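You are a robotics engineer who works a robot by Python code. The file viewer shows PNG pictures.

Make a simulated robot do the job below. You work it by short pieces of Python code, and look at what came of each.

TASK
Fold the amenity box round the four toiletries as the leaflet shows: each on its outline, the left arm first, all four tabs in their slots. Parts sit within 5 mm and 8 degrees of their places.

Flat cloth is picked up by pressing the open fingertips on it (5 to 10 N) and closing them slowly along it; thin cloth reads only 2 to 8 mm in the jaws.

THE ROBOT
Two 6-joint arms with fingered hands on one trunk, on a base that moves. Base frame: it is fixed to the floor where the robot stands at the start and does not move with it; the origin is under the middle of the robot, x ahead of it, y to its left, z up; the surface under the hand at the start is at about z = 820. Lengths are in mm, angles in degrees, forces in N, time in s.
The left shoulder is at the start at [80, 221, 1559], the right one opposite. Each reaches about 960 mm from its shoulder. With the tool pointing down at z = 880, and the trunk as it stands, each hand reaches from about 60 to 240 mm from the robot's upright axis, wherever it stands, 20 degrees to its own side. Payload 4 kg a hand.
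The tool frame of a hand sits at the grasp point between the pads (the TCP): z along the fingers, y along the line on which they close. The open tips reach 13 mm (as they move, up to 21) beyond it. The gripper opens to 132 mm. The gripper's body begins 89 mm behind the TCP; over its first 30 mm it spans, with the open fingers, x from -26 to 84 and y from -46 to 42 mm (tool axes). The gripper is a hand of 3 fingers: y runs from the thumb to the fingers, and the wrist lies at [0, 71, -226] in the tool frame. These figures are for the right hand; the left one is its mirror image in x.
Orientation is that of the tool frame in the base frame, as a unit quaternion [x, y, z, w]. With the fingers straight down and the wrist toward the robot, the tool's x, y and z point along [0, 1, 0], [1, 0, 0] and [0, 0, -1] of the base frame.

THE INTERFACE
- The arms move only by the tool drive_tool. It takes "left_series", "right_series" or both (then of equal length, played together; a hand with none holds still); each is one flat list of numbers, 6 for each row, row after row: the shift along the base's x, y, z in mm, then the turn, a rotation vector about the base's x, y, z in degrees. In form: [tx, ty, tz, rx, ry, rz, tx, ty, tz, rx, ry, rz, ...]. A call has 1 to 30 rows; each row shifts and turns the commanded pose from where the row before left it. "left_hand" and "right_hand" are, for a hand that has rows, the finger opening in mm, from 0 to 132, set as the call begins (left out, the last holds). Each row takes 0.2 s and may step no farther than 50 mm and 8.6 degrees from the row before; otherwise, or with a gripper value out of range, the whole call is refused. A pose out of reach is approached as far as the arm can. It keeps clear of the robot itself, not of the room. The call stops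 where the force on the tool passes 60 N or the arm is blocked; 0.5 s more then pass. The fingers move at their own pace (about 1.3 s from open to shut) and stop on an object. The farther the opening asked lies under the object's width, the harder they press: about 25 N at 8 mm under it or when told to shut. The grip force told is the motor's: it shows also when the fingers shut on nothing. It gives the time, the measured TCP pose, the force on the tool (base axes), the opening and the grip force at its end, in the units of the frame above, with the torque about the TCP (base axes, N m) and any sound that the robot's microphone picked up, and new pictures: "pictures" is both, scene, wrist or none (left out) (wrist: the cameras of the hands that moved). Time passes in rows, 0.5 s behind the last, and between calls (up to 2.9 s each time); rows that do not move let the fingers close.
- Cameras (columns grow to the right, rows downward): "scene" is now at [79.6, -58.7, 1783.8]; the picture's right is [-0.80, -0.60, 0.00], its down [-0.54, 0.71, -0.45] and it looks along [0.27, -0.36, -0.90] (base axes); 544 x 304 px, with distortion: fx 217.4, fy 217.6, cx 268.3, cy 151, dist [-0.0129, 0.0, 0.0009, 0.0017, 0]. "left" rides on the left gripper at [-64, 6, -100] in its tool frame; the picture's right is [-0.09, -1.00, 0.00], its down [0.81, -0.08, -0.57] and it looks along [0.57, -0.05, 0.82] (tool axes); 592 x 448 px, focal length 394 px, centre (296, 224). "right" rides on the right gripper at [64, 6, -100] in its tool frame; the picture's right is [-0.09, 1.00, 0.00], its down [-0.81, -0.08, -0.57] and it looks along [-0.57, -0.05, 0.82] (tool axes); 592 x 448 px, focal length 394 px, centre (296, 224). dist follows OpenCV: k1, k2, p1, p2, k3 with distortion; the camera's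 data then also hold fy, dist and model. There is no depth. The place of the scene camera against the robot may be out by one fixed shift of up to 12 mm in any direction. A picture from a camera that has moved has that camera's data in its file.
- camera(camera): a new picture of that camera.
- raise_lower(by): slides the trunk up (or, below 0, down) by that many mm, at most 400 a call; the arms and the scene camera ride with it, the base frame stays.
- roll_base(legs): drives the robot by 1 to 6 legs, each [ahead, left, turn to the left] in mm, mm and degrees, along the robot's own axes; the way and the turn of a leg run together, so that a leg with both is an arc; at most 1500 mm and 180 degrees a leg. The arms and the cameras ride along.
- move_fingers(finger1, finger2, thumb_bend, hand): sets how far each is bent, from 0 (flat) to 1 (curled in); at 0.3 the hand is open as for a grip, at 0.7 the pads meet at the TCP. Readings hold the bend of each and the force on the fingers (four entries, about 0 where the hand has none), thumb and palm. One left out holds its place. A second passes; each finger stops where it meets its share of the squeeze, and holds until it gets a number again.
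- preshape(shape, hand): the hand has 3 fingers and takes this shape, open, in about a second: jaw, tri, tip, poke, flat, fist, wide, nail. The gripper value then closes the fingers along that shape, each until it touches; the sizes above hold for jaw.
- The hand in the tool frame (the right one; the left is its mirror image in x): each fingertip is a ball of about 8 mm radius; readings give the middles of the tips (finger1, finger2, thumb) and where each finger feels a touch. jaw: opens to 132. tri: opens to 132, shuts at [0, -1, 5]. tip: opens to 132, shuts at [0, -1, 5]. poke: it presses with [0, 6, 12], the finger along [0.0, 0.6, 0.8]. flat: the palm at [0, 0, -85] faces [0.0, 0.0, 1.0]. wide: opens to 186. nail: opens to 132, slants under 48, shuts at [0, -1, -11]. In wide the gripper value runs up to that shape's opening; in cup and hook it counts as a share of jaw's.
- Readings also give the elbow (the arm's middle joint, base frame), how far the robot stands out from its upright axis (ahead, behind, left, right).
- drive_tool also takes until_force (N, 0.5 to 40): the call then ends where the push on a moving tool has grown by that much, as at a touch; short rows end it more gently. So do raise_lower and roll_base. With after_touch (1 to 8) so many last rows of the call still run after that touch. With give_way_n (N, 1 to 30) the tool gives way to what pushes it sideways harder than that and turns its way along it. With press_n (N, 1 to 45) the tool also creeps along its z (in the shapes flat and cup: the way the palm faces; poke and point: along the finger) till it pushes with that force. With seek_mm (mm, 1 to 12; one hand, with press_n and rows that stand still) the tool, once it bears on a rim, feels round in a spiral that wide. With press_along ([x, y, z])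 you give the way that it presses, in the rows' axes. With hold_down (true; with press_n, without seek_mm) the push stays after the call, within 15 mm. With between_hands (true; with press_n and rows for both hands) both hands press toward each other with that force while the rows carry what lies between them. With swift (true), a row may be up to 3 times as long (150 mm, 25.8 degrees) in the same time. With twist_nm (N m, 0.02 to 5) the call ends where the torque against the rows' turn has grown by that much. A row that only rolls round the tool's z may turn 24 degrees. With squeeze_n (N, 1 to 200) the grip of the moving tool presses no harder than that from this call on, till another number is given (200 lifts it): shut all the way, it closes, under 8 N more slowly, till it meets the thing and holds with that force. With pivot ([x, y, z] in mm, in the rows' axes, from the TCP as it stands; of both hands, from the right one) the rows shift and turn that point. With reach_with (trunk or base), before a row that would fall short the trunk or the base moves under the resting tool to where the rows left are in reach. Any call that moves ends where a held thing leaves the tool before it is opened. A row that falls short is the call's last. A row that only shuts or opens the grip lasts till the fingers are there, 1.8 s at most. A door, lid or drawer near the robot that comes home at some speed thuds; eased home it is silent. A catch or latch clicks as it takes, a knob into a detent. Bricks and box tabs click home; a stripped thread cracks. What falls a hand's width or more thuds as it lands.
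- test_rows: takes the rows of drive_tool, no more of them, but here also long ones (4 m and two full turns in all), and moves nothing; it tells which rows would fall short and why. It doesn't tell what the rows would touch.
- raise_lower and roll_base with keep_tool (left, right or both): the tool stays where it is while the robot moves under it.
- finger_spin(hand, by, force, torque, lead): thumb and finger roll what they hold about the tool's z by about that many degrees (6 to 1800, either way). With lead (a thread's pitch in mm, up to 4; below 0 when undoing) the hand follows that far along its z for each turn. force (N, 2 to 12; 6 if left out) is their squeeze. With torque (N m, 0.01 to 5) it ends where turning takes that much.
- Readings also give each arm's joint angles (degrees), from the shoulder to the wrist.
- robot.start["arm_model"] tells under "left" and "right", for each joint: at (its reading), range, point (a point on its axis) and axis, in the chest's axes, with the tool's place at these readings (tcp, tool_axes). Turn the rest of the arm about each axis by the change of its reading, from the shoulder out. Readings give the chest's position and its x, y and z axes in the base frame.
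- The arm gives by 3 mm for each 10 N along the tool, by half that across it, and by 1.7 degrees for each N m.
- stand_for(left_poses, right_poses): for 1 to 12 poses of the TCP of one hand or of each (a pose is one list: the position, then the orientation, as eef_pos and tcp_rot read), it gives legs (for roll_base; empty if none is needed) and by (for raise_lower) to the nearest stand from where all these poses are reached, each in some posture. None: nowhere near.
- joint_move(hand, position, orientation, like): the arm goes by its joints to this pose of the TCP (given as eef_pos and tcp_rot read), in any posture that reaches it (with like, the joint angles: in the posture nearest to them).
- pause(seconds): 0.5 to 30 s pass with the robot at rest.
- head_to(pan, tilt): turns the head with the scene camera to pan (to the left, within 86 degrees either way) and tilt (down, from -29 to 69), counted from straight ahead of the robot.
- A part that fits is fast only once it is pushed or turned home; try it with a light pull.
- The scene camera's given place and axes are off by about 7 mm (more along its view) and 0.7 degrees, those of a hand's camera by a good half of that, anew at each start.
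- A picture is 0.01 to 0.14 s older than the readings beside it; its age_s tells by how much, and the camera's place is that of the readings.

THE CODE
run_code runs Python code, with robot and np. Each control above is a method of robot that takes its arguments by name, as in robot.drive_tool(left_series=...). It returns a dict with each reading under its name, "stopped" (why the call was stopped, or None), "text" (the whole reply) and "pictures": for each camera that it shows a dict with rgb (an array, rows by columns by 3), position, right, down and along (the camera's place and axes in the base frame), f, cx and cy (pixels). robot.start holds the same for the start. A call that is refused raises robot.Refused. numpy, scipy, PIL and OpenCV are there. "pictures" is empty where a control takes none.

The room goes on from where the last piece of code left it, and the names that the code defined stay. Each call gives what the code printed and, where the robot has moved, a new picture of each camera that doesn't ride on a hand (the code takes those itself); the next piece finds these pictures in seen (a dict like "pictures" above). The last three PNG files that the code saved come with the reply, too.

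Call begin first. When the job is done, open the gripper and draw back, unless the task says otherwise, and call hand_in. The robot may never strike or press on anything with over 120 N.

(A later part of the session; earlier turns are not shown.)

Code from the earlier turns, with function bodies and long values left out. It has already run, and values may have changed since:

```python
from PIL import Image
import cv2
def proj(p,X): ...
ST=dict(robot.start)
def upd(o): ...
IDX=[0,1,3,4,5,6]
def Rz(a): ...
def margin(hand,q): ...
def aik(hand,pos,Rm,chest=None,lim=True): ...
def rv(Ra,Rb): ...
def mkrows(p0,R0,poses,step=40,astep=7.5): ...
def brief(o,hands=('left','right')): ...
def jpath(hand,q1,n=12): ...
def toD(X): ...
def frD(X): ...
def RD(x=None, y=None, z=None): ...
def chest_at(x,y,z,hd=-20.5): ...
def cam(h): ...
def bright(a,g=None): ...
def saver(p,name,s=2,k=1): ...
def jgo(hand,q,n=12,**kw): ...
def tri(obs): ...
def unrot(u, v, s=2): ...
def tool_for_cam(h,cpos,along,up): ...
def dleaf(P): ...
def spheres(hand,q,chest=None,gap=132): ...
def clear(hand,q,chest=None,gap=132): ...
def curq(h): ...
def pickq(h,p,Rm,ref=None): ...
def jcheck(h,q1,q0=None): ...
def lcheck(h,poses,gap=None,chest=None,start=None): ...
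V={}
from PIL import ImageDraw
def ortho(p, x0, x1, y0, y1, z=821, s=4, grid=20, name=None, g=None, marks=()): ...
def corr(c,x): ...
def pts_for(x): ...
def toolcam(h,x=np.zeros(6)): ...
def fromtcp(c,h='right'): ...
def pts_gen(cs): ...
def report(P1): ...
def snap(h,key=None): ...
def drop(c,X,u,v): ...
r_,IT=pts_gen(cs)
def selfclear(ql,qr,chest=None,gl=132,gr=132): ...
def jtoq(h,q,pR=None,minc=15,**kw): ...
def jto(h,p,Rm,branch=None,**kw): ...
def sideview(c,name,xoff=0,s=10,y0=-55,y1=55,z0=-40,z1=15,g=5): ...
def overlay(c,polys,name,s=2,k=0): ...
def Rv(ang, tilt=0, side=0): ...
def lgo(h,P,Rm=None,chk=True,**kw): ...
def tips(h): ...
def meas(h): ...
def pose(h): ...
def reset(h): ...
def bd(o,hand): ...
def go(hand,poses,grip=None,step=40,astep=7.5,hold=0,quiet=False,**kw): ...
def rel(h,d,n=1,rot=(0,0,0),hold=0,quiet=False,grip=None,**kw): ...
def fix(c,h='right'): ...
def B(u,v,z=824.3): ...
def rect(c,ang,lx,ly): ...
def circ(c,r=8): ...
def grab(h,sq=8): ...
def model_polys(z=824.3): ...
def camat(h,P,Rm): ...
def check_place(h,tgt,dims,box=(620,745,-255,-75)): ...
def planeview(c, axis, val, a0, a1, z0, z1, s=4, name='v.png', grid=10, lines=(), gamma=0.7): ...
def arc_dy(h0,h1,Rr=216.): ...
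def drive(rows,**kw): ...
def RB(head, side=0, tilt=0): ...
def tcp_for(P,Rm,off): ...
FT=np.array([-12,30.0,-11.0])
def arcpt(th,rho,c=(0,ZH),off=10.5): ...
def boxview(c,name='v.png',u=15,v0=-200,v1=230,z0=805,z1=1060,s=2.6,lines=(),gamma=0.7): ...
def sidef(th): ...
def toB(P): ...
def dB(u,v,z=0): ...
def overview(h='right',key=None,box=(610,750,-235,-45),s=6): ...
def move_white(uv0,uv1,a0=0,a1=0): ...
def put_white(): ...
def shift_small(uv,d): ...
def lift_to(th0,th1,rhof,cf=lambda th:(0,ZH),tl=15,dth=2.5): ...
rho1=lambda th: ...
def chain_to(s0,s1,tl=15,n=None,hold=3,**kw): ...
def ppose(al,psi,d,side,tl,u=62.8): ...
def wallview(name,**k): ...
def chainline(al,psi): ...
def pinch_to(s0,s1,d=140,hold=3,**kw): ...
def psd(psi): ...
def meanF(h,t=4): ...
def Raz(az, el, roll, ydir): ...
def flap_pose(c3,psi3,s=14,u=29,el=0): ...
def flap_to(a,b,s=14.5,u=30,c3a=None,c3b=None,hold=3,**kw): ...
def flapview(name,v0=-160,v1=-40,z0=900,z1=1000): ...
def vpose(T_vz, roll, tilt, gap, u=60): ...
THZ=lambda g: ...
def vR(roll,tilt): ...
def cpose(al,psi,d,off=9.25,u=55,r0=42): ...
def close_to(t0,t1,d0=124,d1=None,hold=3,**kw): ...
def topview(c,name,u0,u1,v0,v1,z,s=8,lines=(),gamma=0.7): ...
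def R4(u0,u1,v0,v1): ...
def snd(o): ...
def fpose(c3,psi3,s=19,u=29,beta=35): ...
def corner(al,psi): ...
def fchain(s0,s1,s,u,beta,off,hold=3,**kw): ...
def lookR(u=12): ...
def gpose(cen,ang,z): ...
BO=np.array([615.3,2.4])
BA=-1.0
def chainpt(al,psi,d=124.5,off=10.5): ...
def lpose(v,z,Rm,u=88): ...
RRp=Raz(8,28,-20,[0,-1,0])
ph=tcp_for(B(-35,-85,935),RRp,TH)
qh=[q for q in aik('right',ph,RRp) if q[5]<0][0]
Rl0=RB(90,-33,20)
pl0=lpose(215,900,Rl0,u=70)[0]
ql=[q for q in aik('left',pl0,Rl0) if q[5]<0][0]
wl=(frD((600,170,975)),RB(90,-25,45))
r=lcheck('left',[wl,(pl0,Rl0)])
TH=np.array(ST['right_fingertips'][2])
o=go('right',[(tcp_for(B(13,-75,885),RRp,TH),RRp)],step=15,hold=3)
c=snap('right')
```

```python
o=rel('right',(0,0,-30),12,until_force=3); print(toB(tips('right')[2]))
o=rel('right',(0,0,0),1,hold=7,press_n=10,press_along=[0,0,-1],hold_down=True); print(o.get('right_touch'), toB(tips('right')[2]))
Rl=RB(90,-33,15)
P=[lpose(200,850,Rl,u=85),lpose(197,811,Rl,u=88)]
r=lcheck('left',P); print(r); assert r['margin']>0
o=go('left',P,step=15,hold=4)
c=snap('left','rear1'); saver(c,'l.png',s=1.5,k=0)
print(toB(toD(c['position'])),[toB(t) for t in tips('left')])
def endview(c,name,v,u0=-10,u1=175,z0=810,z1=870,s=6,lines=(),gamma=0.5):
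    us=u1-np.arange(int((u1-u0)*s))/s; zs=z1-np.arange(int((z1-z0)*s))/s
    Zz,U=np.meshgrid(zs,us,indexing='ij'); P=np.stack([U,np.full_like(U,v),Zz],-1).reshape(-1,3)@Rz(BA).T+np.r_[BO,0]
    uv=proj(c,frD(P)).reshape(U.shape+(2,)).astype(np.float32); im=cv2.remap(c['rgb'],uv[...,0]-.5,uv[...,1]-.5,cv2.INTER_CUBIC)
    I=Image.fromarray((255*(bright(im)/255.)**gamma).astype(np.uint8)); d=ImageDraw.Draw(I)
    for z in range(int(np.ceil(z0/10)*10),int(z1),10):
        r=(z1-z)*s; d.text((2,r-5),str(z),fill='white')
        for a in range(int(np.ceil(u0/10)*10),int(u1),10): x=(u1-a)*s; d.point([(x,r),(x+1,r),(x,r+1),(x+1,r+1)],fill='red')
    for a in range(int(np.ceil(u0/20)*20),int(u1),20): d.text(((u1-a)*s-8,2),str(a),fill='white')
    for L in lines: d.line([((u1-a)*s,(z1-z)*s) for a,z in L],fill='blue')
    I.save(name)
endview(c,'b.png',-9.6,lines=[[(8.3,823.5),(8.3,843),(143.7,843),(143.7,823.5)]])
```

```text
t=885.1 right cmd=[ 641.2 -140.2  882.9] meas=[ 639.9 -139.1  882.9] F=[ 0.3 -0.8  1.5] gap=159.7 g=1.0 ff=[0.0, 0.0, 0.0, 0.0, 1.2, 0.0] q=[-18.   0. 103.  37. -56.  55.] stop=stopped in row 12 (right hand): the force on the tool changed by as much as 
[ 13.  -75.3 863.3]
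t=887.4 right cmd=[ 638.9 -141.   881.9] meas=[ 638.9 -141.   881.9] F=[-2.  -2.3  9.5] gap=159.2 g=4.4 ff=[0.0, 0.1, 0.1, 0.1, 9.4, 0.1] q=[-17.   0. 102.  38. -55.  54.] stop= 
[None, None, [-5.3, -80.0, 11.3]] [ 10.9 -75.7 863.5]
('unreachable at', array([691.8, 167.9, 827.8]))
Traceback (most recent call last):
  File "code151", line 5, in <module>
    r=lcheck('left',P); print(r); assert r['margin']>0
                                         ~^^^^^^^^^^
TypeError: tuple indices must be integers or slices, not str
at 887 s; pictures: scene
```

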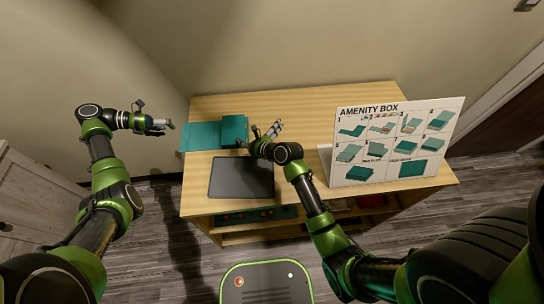

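```python
def endview(c,name,v,u0=-10,u1=175,z0=810,z1=870,s=6,lines=(),gamma=0.5):
    us=u1-np.arange(int((u1-u0)*s))/s; zs=z1-np.arange(int((z1-z0)*s))/s
    Zz,U=np.meshgrid(zs,us,indexing='ij'); P=np.stack([U,np.full_like(U,v),Zz],-1).reshape(-1,3)@Rz(BA).T+np.r_[BO,0]
    uv=proj(c,frD(P)).reshape(U.shape+(2,)).astype(np.float32); im=cv2.remap(c['rgb'],uv[...,0]-.5,uv[...,1]-.5,cv2.INTER_CUBIC)
    I=Image.fromarray((255*(bright(im)/255.)**gamma).astype(np.uint8)); d=ImageDraw.Draw(I)
    for z in range(int(np.ceil(z0/10)*10),int(z1),10):
        r=(z1-z)*s; d.text((2,r-5),str(z),fill='white')
        for a in range(int(np.ceil(u0/10)*10),int(u1),10): x=(u1-a)*s; d.point([(x,r),(x+1,r),(x,r+1),(x+1,r+1)],fill='red')
    for a in range(int(np.ceil(u0/20)*20),int(u1),20): d.text(((u1-a)*s-8,2),str(a),fill='white')
    for L in lines: d.line([((u1-a)*s,(z1-z)*s) for a,z in L],fill='blue')
    I.save(name)
def lpose(v,z,Rm,u=78): return tcp_for(B(u,v,z),Rm,FT),Rm
Rl=RB(90,-33,20)
P=[lpose(193,850,Rl),lpose(191,810,Rl)]
r=lcheck('left',P); print(r); assert r['margin']>0
o=go('left',P,step=15,hold=4)
c=snap('left','rear1'); saver(c,'l.png',s=1.5,k=0)
print(toB(toD(c['position'])),[toB(t) for t in tips('left')])
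endview(c,'b.png',-9.6,lines=[[(8.3,823.5),(8.3,843),(143.7,843),(143.7,823.5)]])
```

```text
{'clear': array([522.8, 195.9, -13.4]), 'margin': np.float64(4.1), 'dq': np.float64(6.0), 'qend': array([  24.,   43.,   30.,   68., -103.,   47.])}
t=890.3 left cmd=[681.7 161.1 812.3] meas=[680.5 161.  811.8] F=[-0.6 -0.6 -0.1] gap=43.6 g=0.1 ff=[0.1, 0.1, 0.0, 0.0, 0.1, 0.0] q=[  25.   40.   35.   69. -104.   49.] stop= 
[ 97.3 219.6 909.4] [array([ 77.5, 190.7, 809.9]), array([ 54.8, 190.5, 802.2]), array([ 54.3, 140.2, 837.7])]
at 890 s; pictures: scene, l.png, b.png
```

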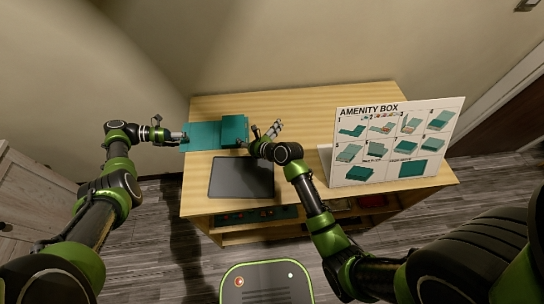

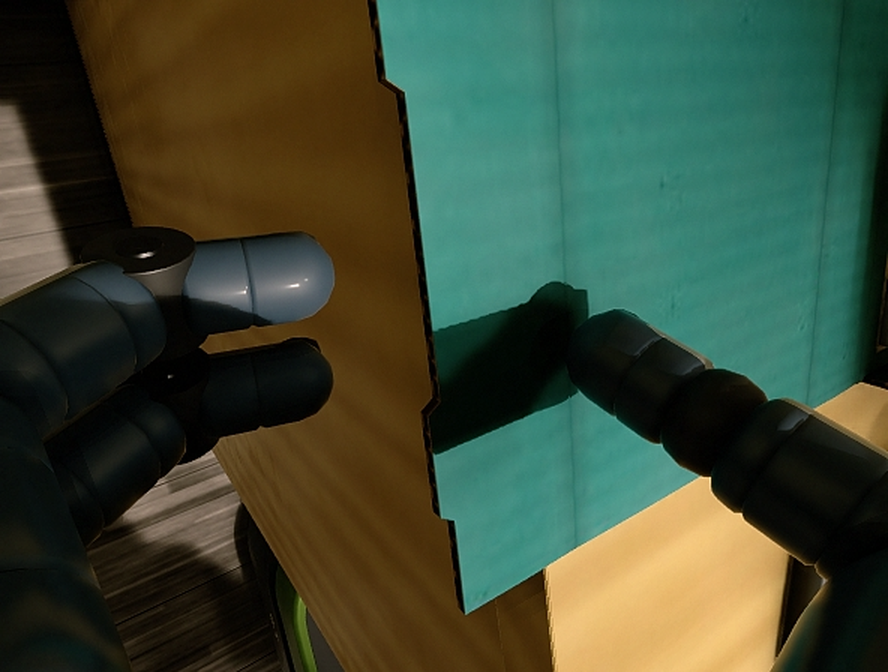

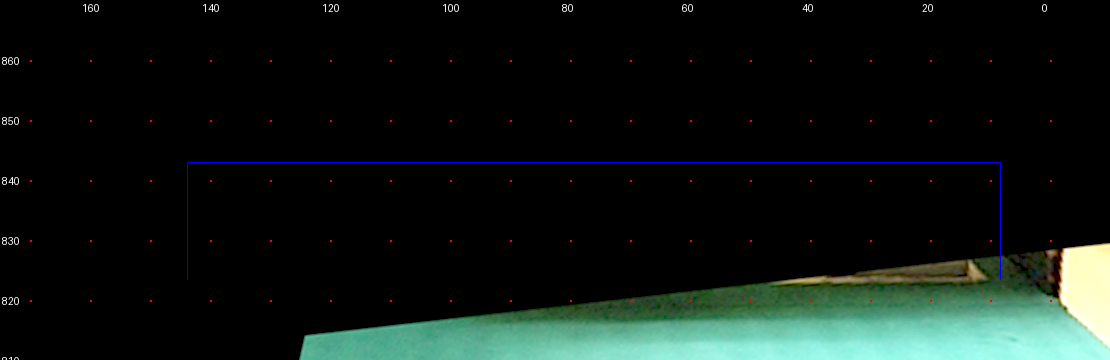

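```python
Rk=RB(90,-45,25)
P=[lpose(193,850,Rl),lpose(150,872,Rk,u=62)]
r=lcheck('left',P); print(r); assert r['margin']>0
o=go('left',P,step=15,hold=4)
c=snap('left','rear1'); saver(c,'l.png',s=1.5,k=0)
print(toB(toD(c['position'])))
endview(c,'b.png',-9.6,lines=[[(8.3,823.5),(8.3,843),(143.7,843),(143.7,823.5)]])
topview(c,'c.png',-10,170,-40,45,823.5,s=5,lines=[R4(8.3,143.7,-9.6,-33.1),[(0,0),(164,0)]],gamma=0.5)
```

```text
{'clear': array([494. , 195.9,  -0.3]), 'margin': np.float64(2.8), 'dq': np.float64(4.6), 'qend': array([  24.,   35.,   49.,   82., -112.,   56.])}
t=892.9 left cmd=[662.7 122.4 879.1] meas=[662.4 121.9 878.9] F=[-0.3 -0.3 -0.1] gap=43.6 g=0.0 ff=[0.1, 0.0, 0.1, 0.0, 0.1, 0.0] q=[  24.   33.   52.   83. -112.   57.] stop= 
[ 76.  195.9 965.6]
at 893 s; pictures: scene, l.png, b.png, c.png
```

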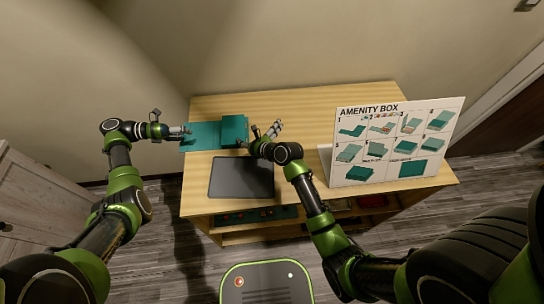

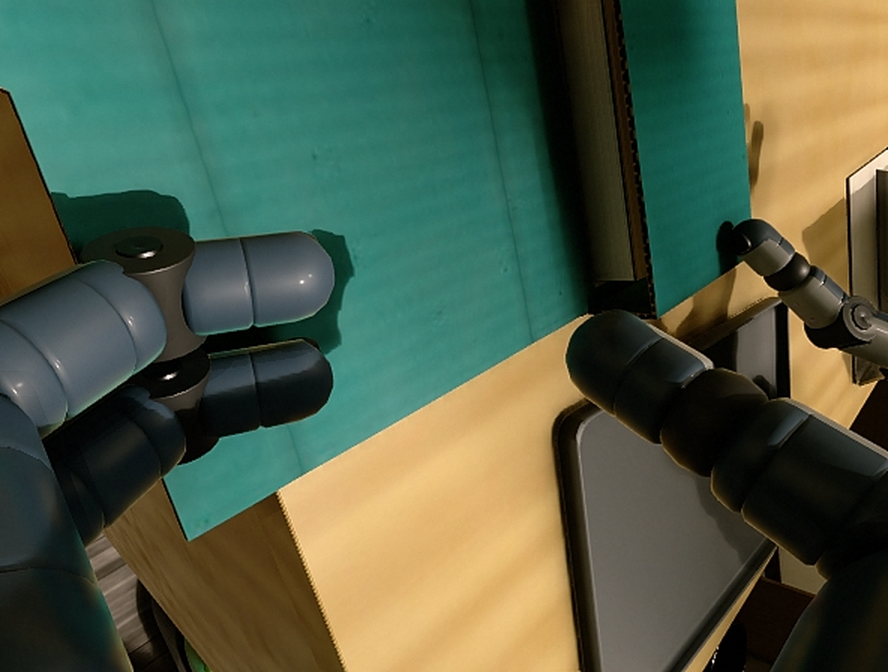

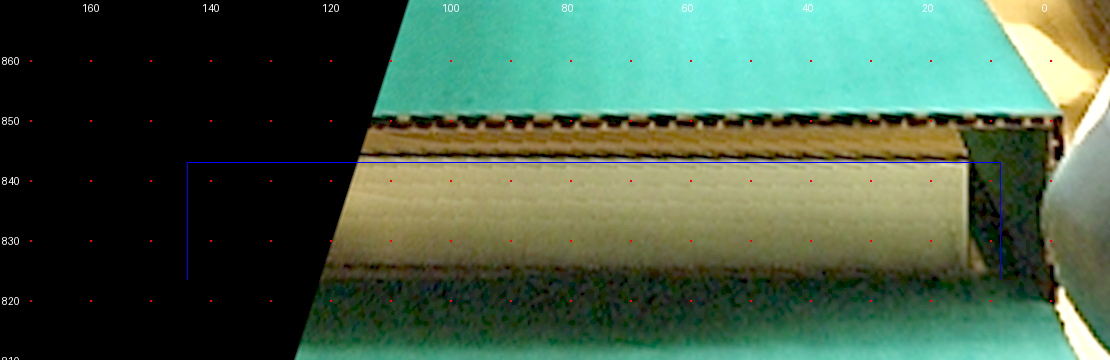

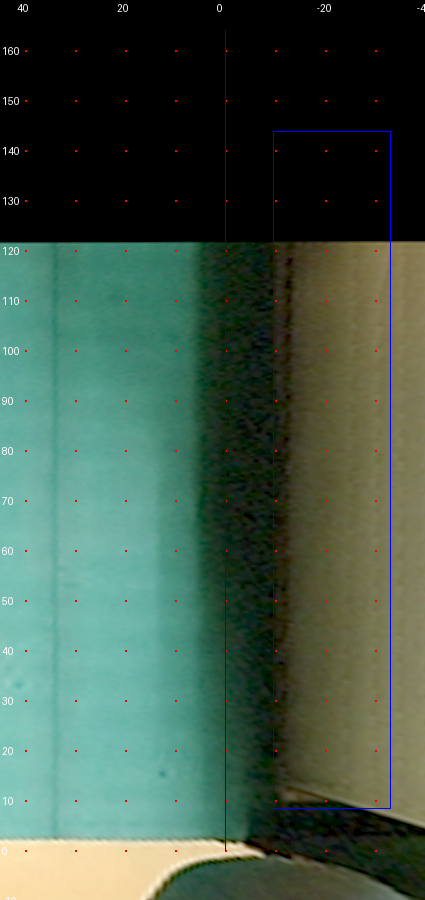

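```python
def camsearch(h,cpos,target,ups,gap=132,other=None):
    a=np.array(target)-np.array(cpos); a/=np.linalg.norm(a); e1=np.cross(a,[0,0,1]); e1/=np.linalg.norm(e1); e2=np.cross(e1,a); out=[]
    for t in ups:
        up=np.cos(np.radians(t))*e2+np.sin(np.radians(t))*e1
        p,Rm=tool_for_cam(h,cpos,a,up)
        for q in aik(h,p,Rm):
            if q[5]<0:
                oh='left' if h=='right' else 'right'
                sc=selfclear(*((q,curq(oh)) if h=='left' else (curq(oh),q)),gl=gap if h=='left' else ST['left_finger_gap'],gr=gap if h=='right' else ST['right_finger_gap'])
                print(t,np.round(q[IDX]),np.round(clear(h,q,None,gap)),round(margin(h,q)),round(sc),np.round(toB(toD(p)))); out.append((t,p,Rm))
    return out
S=camsearch('left',B(76,170,915),B(76,-10,830),range(0,360,30),gap=100)
```

```text
150 [   7.   39.   57.   22.  -77. -166.] [434. 164.  36.] 6 124 [ 75.  64. 860.]
180 [  9.  26.  75.  36. -66. 171.] [443. 174.  50.] 1 124 [ 78.  64. 860.]
210 [ 13.  18.  80.  63. -57. 134.] [450. 196.  23.] 38 137 [ 80.  63. 861.]
240 [ 17.  17.  71.  93. -67.  90.] [437. 224.  -1.] 48 153 [ 81.  62. 863.]
270 [ 19.  26.  46. 108. -91.  52.] [433. 225. -16.] 24 134 [ 80.  61. 866.]
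at 893 s; pictures: none, as the robot has not moved
```

```python
S=camsearch('left',B(76,165,915),B(76,-10,830),[200],gap=110); _,p,Rm=S[0]
o=robot.preshape(shape='jaw',hand='left'); upd(o)
w=(frD(B(70,110,925)),pose('left')[1]); w2_=(p+np.array([0,0,45]),Rm)
r=lcheck('left',[w,w2_,(p,Rm)],gap=132); print(r); assert r['margin']>0 and r['clear'].min()>15
o=go('left',[w,w2_,(p,Rm)],grip=110,hold=4)
c=snap('left','rear2'); saver(c,'l.png',s=1.5,k=2)
print(toB(toD(c['position'])))
endview(c,'b.png',-9.6,lines=[[(8.3,823.5),(8.3,843),(143.7,843),(143.7,823.5)]])
topview(c,'c.png',-10,170,-40,45,823.5,s=5,lines=[R4(8.3,143.7,-9.6,-33.1),[(0,0),(164,0)]],gamma=0.5)
```

```text
200 [ 11.  20.  80.  52. -58. 148.] [447. 183.  30.] 24 127 [ 79.  59. 860.]
{'clear': array([439.7, 173. ,  25.8]), 'margin': np.float64(3.1), 'dq': np.float64(5.3), 'qend': array([ 11.,  20.,  79.,  52., -58., 148.])}
t=898.1 left cmd=[695.5  60.2 859.6] meas=[694.4  59.1 864.1] F=[-0.3 -1.5  8. ] gap=109.7 g=0.1 ff=[8.0, 0.0, 0.1, 0.0, 0.0, 0.0] q=[ 11.  20.  82.  50. -60. 150.] stop= 
[ 76.7 163.3 916.8]
at 898 s; pictures: scene, l.png, b.png, c.png
```

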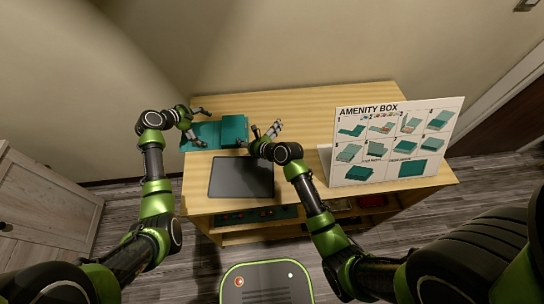

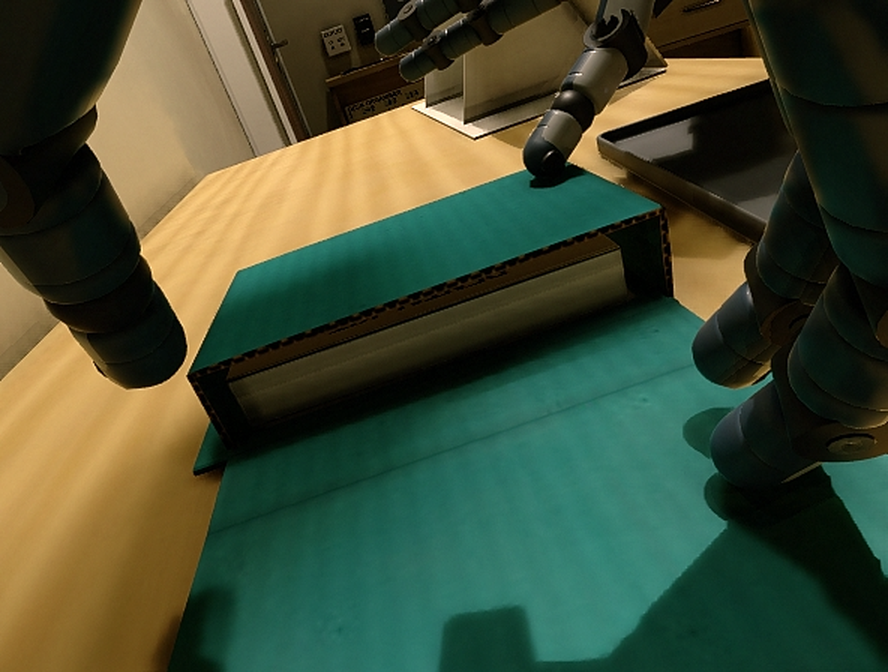

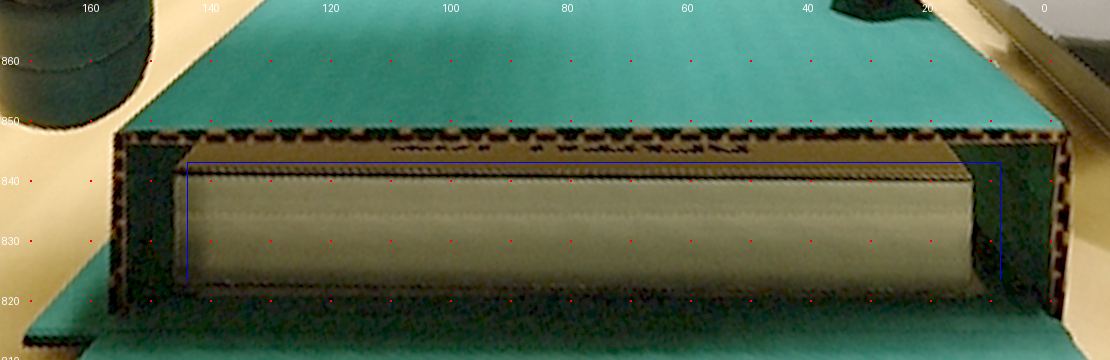

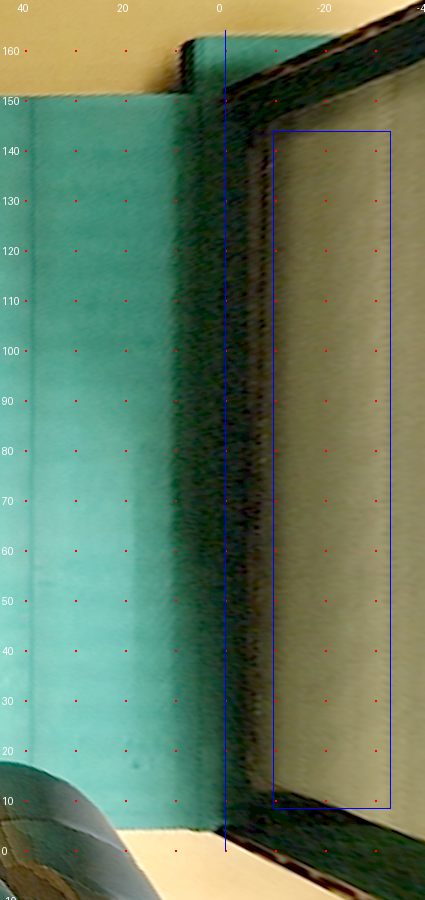

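```python
o=rel('left',(0,0,16),2,hold=4)
cs=[snap('left') for i in range(4)]
c=cs[0]; c['rgb']=np.mean([x['rgb'].astype(float) for x in cs],0).astype(np.uint8); V['rear3']=c
print(toB(toD(c['position'])))
topview(c,'c.png',-5,45,-25,40,823.5,s=12,lines=[],gamma=0.4)
topview(c,'b.png',115,168,-25,40,823.5,s=12,lines=[],gamma=0.4)
endview(c,'a.png',-9.6,lines=[[(8.3,823.5),(8.3,843),(143.7,843),(143.7,823.5)]],gamma=0.4)
```

```text
t=900.0 left cmd=[695.1  60.1 875.7] meas=[693.5  60.  876. ] F=[ 0.1 -0.5  0. ] gap=110.2 g=0.2 ff=[0.1, 0.0, 0.0, 0.1, 0.0, 0.0] q=[ 11.  20.  84.  50. -61. 151.] stop= 
[ 76.  164.1 931.2]
at 900 s; pictures: scene, c.png, b.png, a.png
```

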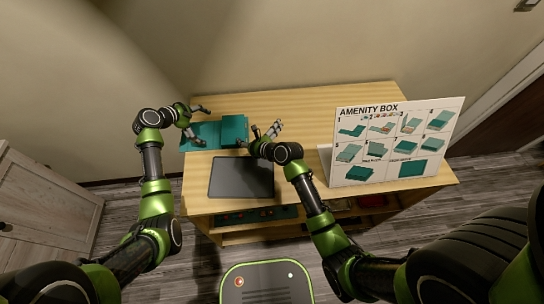

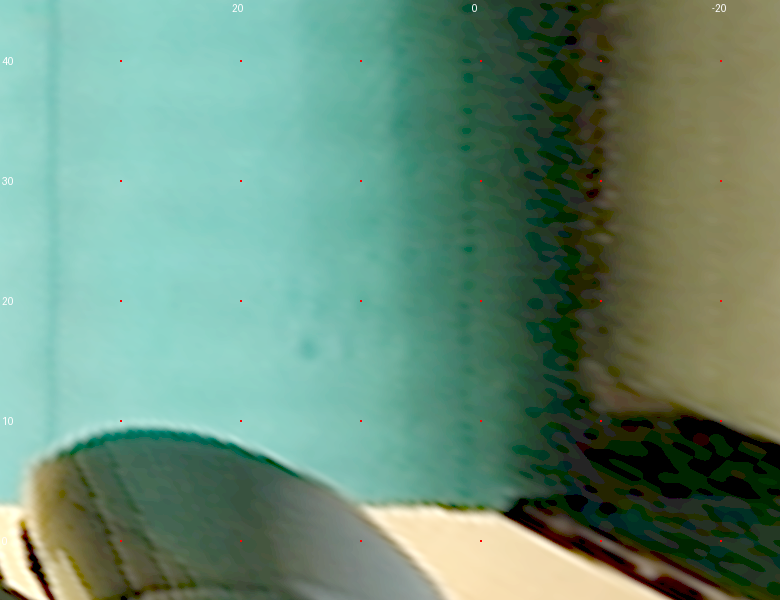

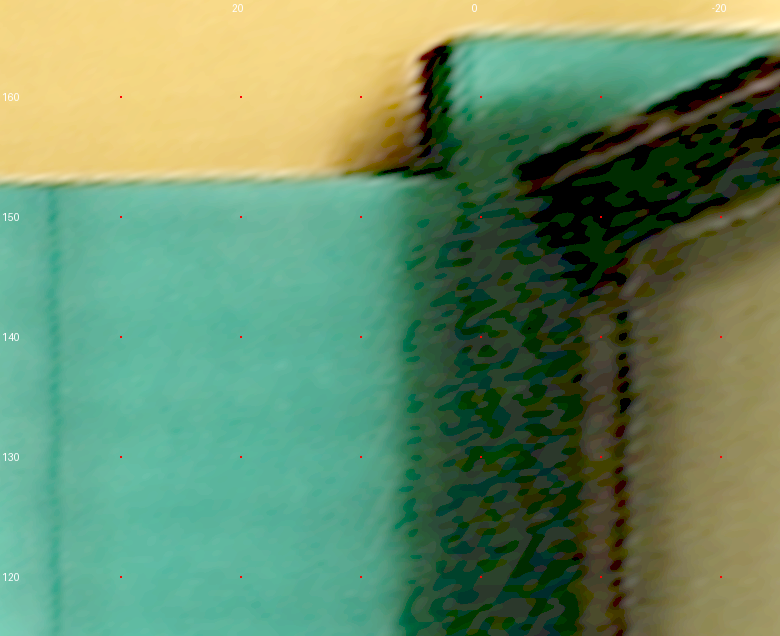

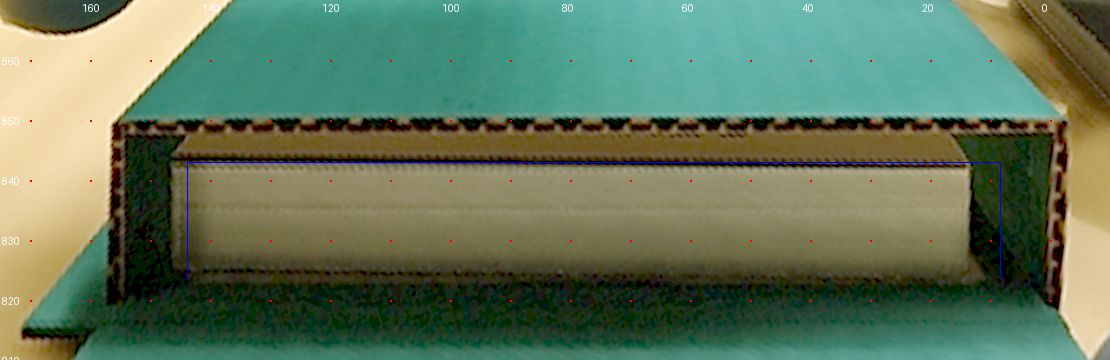

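```python
reset('right')
o=rel('right',(0,0,10),4,hold=1)
o=rel('right',(-25,-50,60),3,hold=1)
o=rel('left',(0,60,30),2)
S=camsearch('right',B(76,-245,915),B(76,-92,828),range(120,250,20),gap=132)
```

```text
t=901.5 right cmd=[ 640.3 -140.5  888.7] meas=[ 641.4 -140.4  885.6] F=[-0.5 -0.6 -0.4] gap=159.5 g=0.1 ff=[0.0, 0.1, 0.1, 0.0, 0.1, 0.1] q=[-18.   0. 104.  36. -56.  56.] stop= 
t=902.7 right cmd=[ 615.5 -189.9  948.7] meas=[ 615.9 -188.7  948.8] F=[-0.5  0.  -1.1] gap=159.4 g=0.1 ff=[0.1, 0.0, 0.0, 0.1, 0.0, 0.0] q=[-12.  -3. 118.  37. -69.  58.] stop= 
t=903.9 left cmd=[695.2 120.3 906.3] meas=[695.7 121.2 909.2] F=[-0.5  0.2  1. ] gap=110.2 g=0.0 ff=[0.0, 0.0, 0.0, 0.0, 0.0, 0.0] q=[ 18.  23.  85.  52. -68. 150.] stop= 
120 [ -6.  12.  80.  87. -42.  93.] [ 12. 231. -17.] 67 232 [  79. -142.  856.]
140 [ -8.  13.  84.  56. -37. 135.] [ 36. 205.   1.] 37 235 [  79. -142.  855.]
160 [-10.  18.  84.  29. -45. 171.] [ 53. 184.  23.] 1 246 [  78. -143.  854.]
180 [ -11.   25.   78.   16.  -57. -167.] [ 62. 170.  45.] 5 263 [  77. -143.  854.]
200 [ -11.   33.   66.   11.  -69. -152.] [ 64. 165.  38.] 20 263 [  76. -143.  853.]
220 [ -10.   44.   48.   10.  -76. -141.] [ 58. 170.  14.] 31 252 [  75. -143.  854.]
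at 904 s; pictures: scene
```

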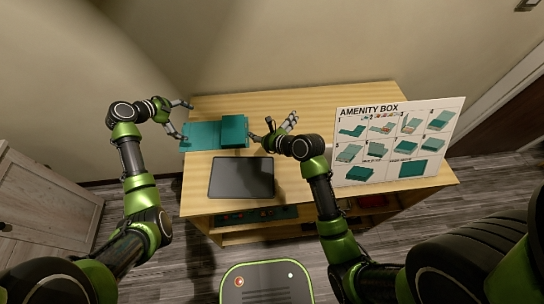

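```python
def tipz(h,p,Rm,gap):
    y=gap/2+8; return min(toD(p+Rm@np.array(t))[2] for t in([12,y,8],[-12,y,8],[0,-y,8]))-8
S=camsearch('right',B(76,-258,935),B(76,-92,830),[156],gap=125); _,p,Rm=S[0]; print(tipz('right',p,Rm,125))
o=robot.preshape(shape='jaw',hand='right'); upd(o)
w=(p+np.array([0,0,70]),Rm)
r=lcheck('right',[w,(p,Rm)],gap=132); print(r); assert r['margin']>0 and r['clear'].min()>15 and tipz('right',p,Rm,125)>828
o=go('right',[w,(p,Rm)],grip=125,hold=4)
def avgsnap(h,key=None,n=4):
    cs=[snap(h) for i in range(n)]; c=cs[0]; c['rgb']=np.mean([x['rgb'].astype(float) for x in cs],0).astype(np.uint8)
    if key: V[key]=c
    return c
c=avgsnap('right','front2'); print(toB(toD(c['position'])))
saver(c,'a.png',s=1.5,k=2)
IT=[R4(u-19.75,u+19.75,-91.3,-46.8) for u in(28.1,76,123.9)]; FS=[R4(22,50,-99.9,-104.9),R4(102,129.5,-99.9,-104.9),R4(0,164,0,-113.7)]
topview(c,'c.png',-5,170,-122,-62,823.5,s=6,lines=IT+FS,gamma=0.45)
endview(c,'b.png',-91.3,lines=[[(u-19.75,823.5),(u-19.75,843),(u+19.75,843),(u+19.75,823.5)] for u in(28.1,76,123.9)],gamma=0.45)
```

```text
156 [ -9.  17.  87.  30. -47. 166.] [ 45. 191.  37.] 6 255 [  79. -159.  870.]
824.8597154321802
{'clear': array([ 44.5, 188.1,  35.7]), 'margin': np.float64(-0.6), 'dq': np.float64(4.3), 'qend': array([ -9.,  17.,  87.,  30., -47., 166.])}
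Traceback (most recent call last):
  File "code158", line 6, in <module>
    r=lcheck('right',[w,(p,Rm)],gap=132); print(r); assert r['margin']>0 and r['clear'].min()>15 and tipz('right',p,Rm,125)>828
                                                           ^^^^^^^^^^^^^^^^^^^^^^^^^^^^^^^^^^^^^^^^^^^^^^^^^^^^^^^^^^^^^^^^^^^^
AssertionError
at 905 s; pictures: scene
```

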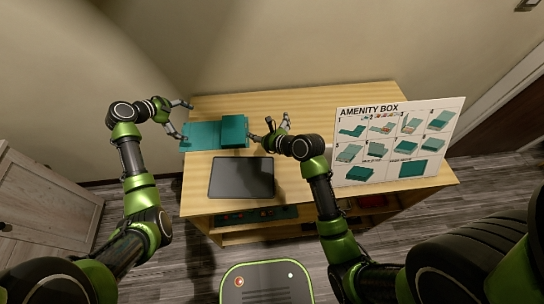

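```python
S=camsearch('right',B(76,-262,940),B(76,-92,840),[153],gap=122); _,p,Rm=S[0]; print(tipz('right',p,Rm,122))
w=(p+np.array([0,0,35]),Rm)
r=lcheck('right',[w,(p,Rm)],gap=132); print(r); assert r['margin']>0 and r['clear'].min()>15 and tipz('right',p,Rm,122)>828
o=go('right',[w,(p,Rm)],grip=122,hold=4)
def avgsnap(h,key=None,n=4):
    cs=[snap(h) for i in range(n)]; c=cs[0]; c['rgb']=np.mean([x['rgb'].astype(float) for x in cs],0).astype(np.uint8)
    if key: V[key]=c
    return c
c=avgsnap('right','front2'); print(toB(toD(c['position'])))
saver(c,'a.png',s=1.5,k=2)
IT=[R4(u-19.75,u+19.75,-91.3,-46.8) for u in(28.1,76,123.9)]; FS=[R4(22,50,-99.9,-104.9),R4(102,129.5,-99.9,-104.9),R4(0,164,0,-113.7)]
topview(c,'c.png',-5,170,-122,-62,823.5,s=6,lines=IT+FS,gamma=0.45)
endview(c,'b.png',-91.3,lines=[[(u-19.75,823.5),(u-19.75,843),(u+19.75,843),(u+19.75,823.5)] for u in(28.1,76,123.9)],gamma=0.45)
```

```text
153 [ -8.  16.  89.  36. -46. 162.] [ 34. 196.  41.] 10 257 [  79. -161.  878.]
830.5328632450794
{'clear': array([ 34.1, 191.2,  39.3]), 'margin': np.float64(6.3), 'dq': np.float64(4.0), 'qend': array([ -8.,  16.,  89.,  36., -46., 162.])}
t=908.9 right cmd=[ 691.  -159.3  877.9] meas=[ 690.8 -158.5  877.4] F=[-0.3 -0.1 -0.3] gap=121.5 g=0.0 ff=[0.0, 0.1, 0.0, 0.0, 0.0, 0.0] q=[ -8.  16.  90.  35. -46. 162.] stop= 
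[  79.6 -258.5  943.6]
at 909 s; pictures: scene, a.png, c.png, b.png
```

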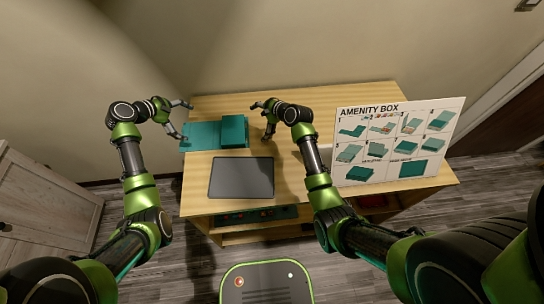

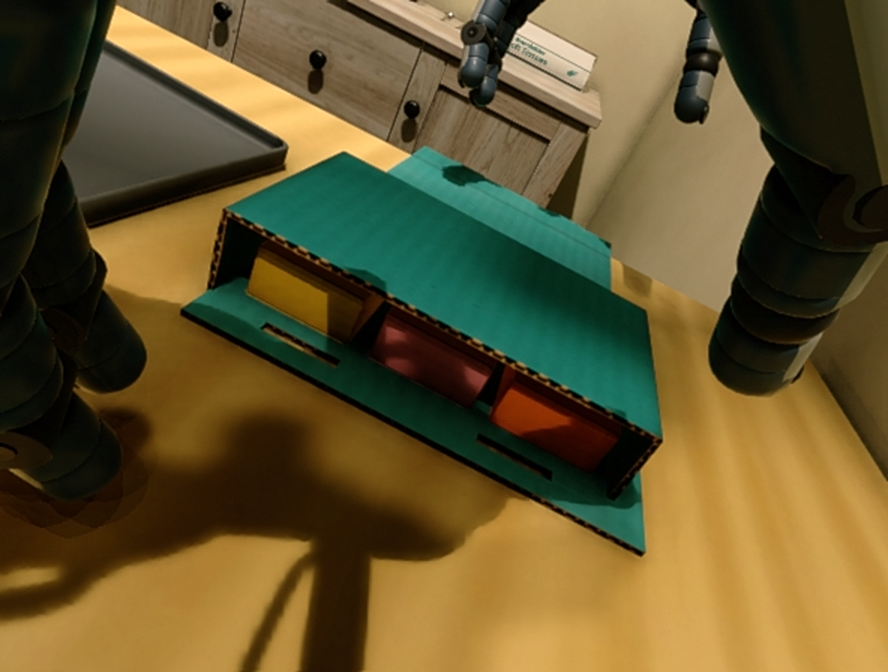

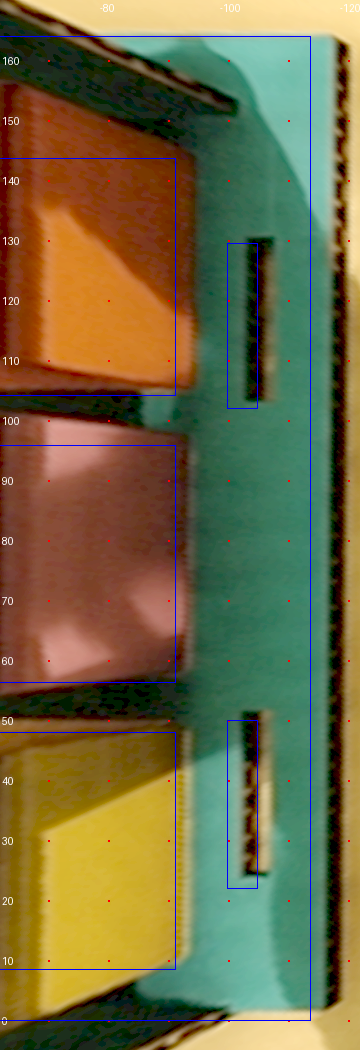

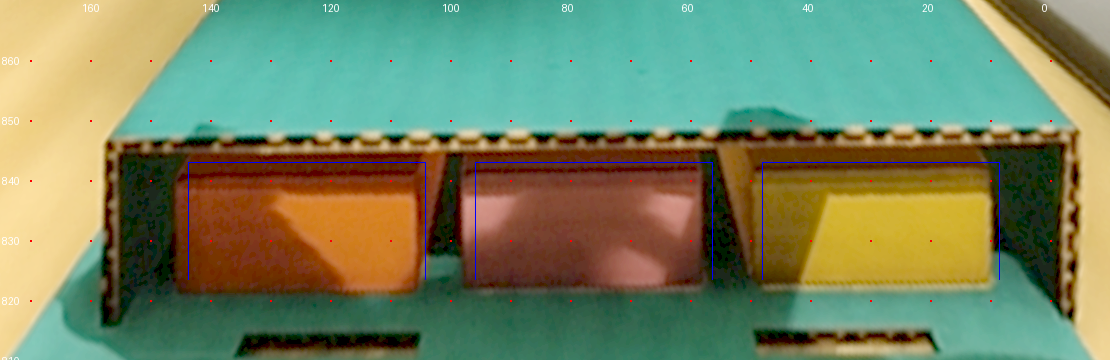

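```python
print(list(V.keys()))
o=rel('left',(0,-60,-30),2,hold=3)
o=robot.pause(seconds=30); upd(o)
c=avgsnap('left','rear4')
endview(c,'a.png',-9.6,lines=[[(8.3,823.5),(8.3,843),(143.7,843),(143.7,823.5)]],gamma=0.4)
endview(V['rear3'],'b.png',-9.6,lines=[[(8.3,823.5),(8.3,843),(143.7,843),(143.7,823.5)]],gamma=0.4)
I=Image.new('RGB',(1110,720)); I.paste(Image.open('b.png'),(0,0)); I.paste(Image.open('a.png'),(0,360)); I.save('c.png')
```

```text
['a', 'b', 't', 't6', 't2', 't3', 'l3', 'l2', 'l1', 'd0', 'd1', 'd2', 'b1', 'all4', 'chk2', 'chk3', 'chk4', 'front1', 'rot1', 'ov_rot', 'rear1', 'rear2', 'rear3', 'front2']
t=910.0 left cmd=[695.4  60.5 876.5] meas=[696.6  61.8 877.7] F=[0.1 0.4 0.5] gap=110.2 g=0.0 ff=[0.1, 0.0, 0.0, 0.1, 0.1, 0.1] q=[ 11.  20.  84.  50. -61. 151.] stop=
at 940 s; pictures: scene, a.png, b.png, c.png
```

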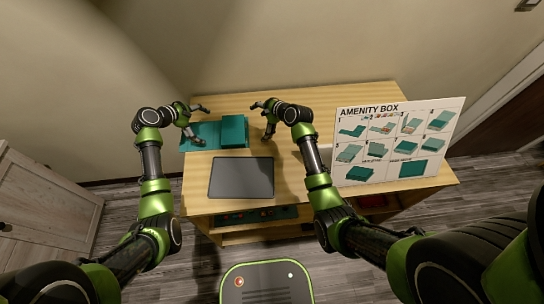

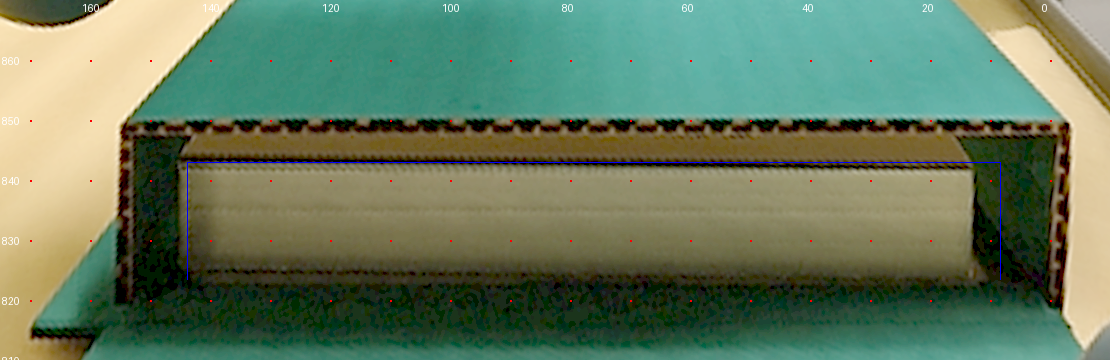

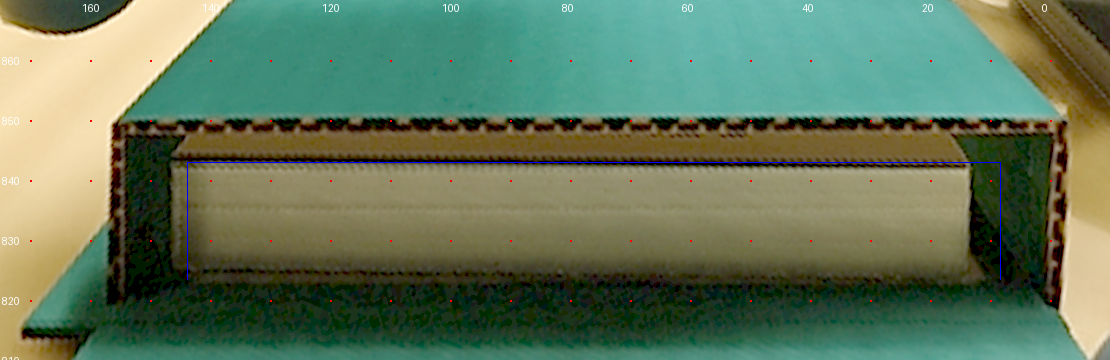

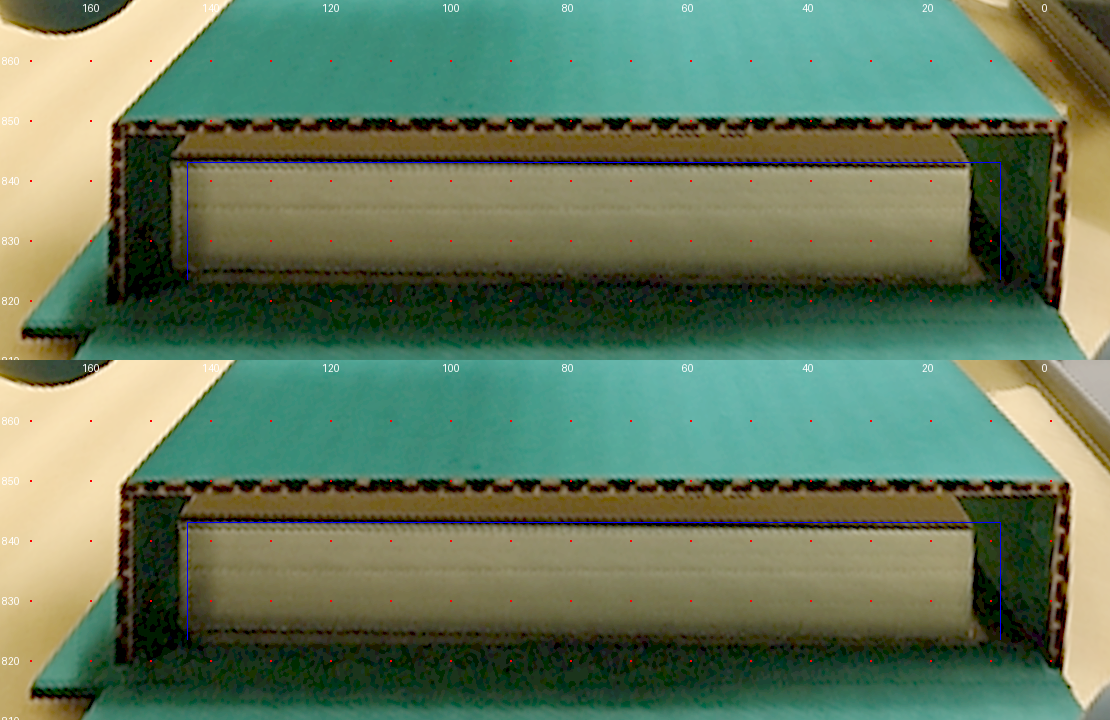

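```python
c=V['chk4']; print(toD(c['position']))
ortho(c,690,750,-235,-55,z=823.5,s=6.5,grid=10,name='o1.png')
ortho(c,690,750,-235,-55,z=842.5,s=6.5,grid=10,name='o2.png')
ortho(V['b1'],690,750,-235,-55,z=823.5,s=6.5,grid=10,name='o3.png')
```

```text
[ 658.6 -146.8 1040.2]
at 940 s; pictures: o1.png, o2.png, o3.png
```

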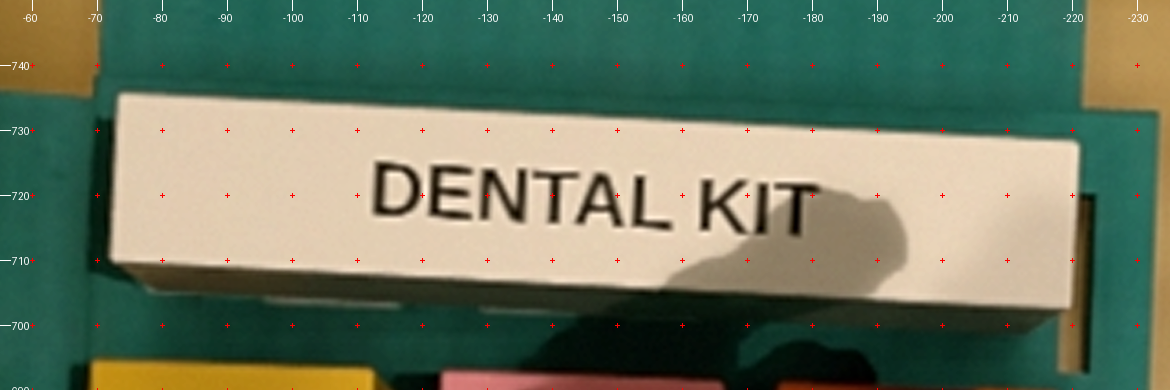

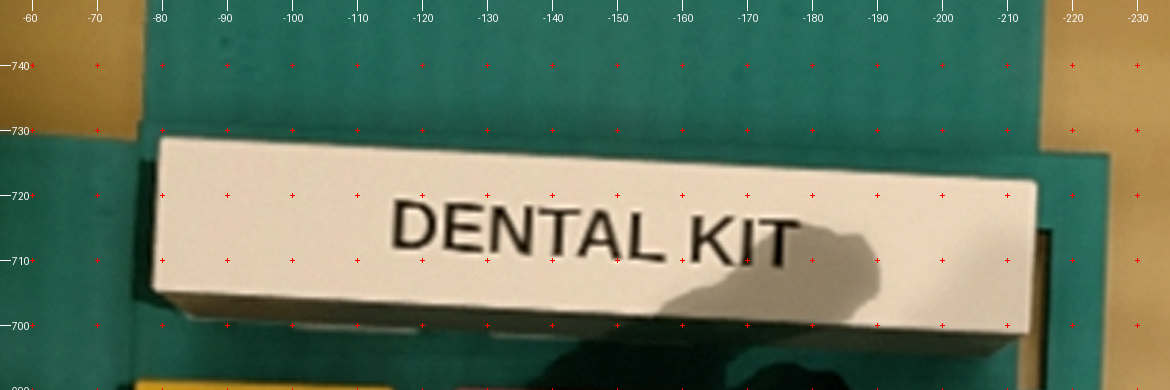

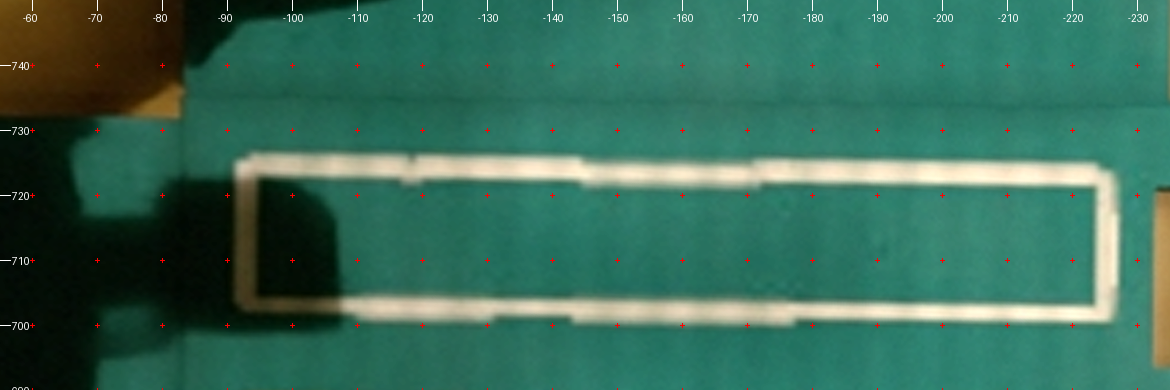

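```python
p,Rm=pose('right'); w=(p+np.array([0,0,45]),Rm); ph=tcp_for(B(-5,-85,930),RRp,TH)
r=lcheck('right',[w,(ph,RRp)],gap=132); print(r); assert r['margin']>0 and r['clear'].min()>15
o=go('right',[w,(ph,RRp)],hold=0)
o=robot.move_fingers(finger1=0,finger2=0,thumb_bend=0.32,hand='right'); upd(o)
o=go('right',[(tcp_for(B(14,-75,878),RRp,TH),RRp)],step=15,hold=2)
o=rel('right',(0,0,-22),9,until_force=3); print(toB(tips('right')[2]))
o=rel('right',(0,0,0),1,hold=7,press_n=10,press_along=[0,0,-1],hold_down=True); print(o.get('right_touch'), toB(tips('right')[2]))
p,Rm=pose('left'); P=[(p+np.array([0,0,50]),Rm),lpose(185,895,RB(90,-33,22),u=70)]
r=lcheck('left',P,gap=110); print(r); assert r['margin']>0 and r['clear'].min()>15
o=go('left',P,hold=0)
o=robot.preshape(shape='nail',hand='left'); upd(o)
o=rel('left',(0,0,0),1,hold=3,grip=44); print(ST['left_fingertips'])
```

```text
{'clear': array([ 34.5, 191.3,  54.2]), 'margin': np.float64(5.4), 'dq': np.float64(3.8), 'qend': array([-17.,   0., 114.,  34., -66.,  61.])}
t=944.0 right cmd=[ 623.3 -149.8  949.3] meas=[ 624.3 -150.6  948.3] F=[-0.2 -0.3 -0.9] gap=121.5 g=0.0 ff=[0.0, 0.0, 0.0, 0.0, 0.1, 0.1] q=[-17.  -0. 115.  33. -66.  61.] stop= 
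t=947.4 right cmd=[ 642.3 -140.   897.3] meas=[ 642.3 -140.5  895.9] F=[0.3 0.2 0.1] gap=162.7 g=0.0 ff=[0.0, 0.0, 0.0, 0.0, 0.0, 0.0] q=[-18.   1. 105.  36. -58.  56.] stop= 
t=949.5 right cmd=[ 642.3 -140.   885.2] meas=[ 640.  -140.   885.2] F=[0.3 1.  0.1] gap=163.4 g=0.6 ff=[0.0, 0.0, 0.0, 0.0, 0.2, 0.0] q=[-18.   1. 103.  36. -56.  55.] stop=stopped in row 8 (right hand): the force on the tool changed by as much as  
[ 12.3 -73.1 865.2]
t=951.8 right cmd=[ 641.8 -139.1  881.2] meas=[ 641.8 -139.1  881.2] F=[-2.6 -1.   9.1] gap=161.4 g=4.4 ff=[0.0, 0.1, 0.0, 0.0, 9.4, 0.0] q=[-17.   1. 102.  38. -56.  54.] stop= 
[None, None, [-5.7, -79.1, 11.0]] [ 14.7 -74.1 862.4]
{'clear': array([447.8, 183. ,  54.2]), 'margin': np.float64(5.5), 'dq': np.float64(5.4), 'qend': array([  24.,   34.,   60.,   75., -110.,   66.])}
t=955.0 left cmd=[674.3 155.4 897.4] meas=[674.8 156.1 899. ] F=[0.1 0.4 0.7] gap=110.2 g=0.1 ff=[0.0, 0.1, 0.0, 0.0, 0.1, 0.0] q=[  25.   33.   62.   75. -110.   66.] stop= 
t=959.0 left cmd=[674.3 155.4 897.4] meas=[676.7 156.4 899.8] F=[ 0.2 -0.2 -0.9] gap=44.0 g=0.0 ff=[0.1, 0.0, 0.1, 0.0, 0.0, 0.0] q=[  25.   33.   62.   75. -110.   67.] stop= 
[[-12.7, 29.0, -11.0], [11.9, 30.1, -11.6], [-0.6, -31.0, -11.9]]
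at 959 s; pictures: scene
```

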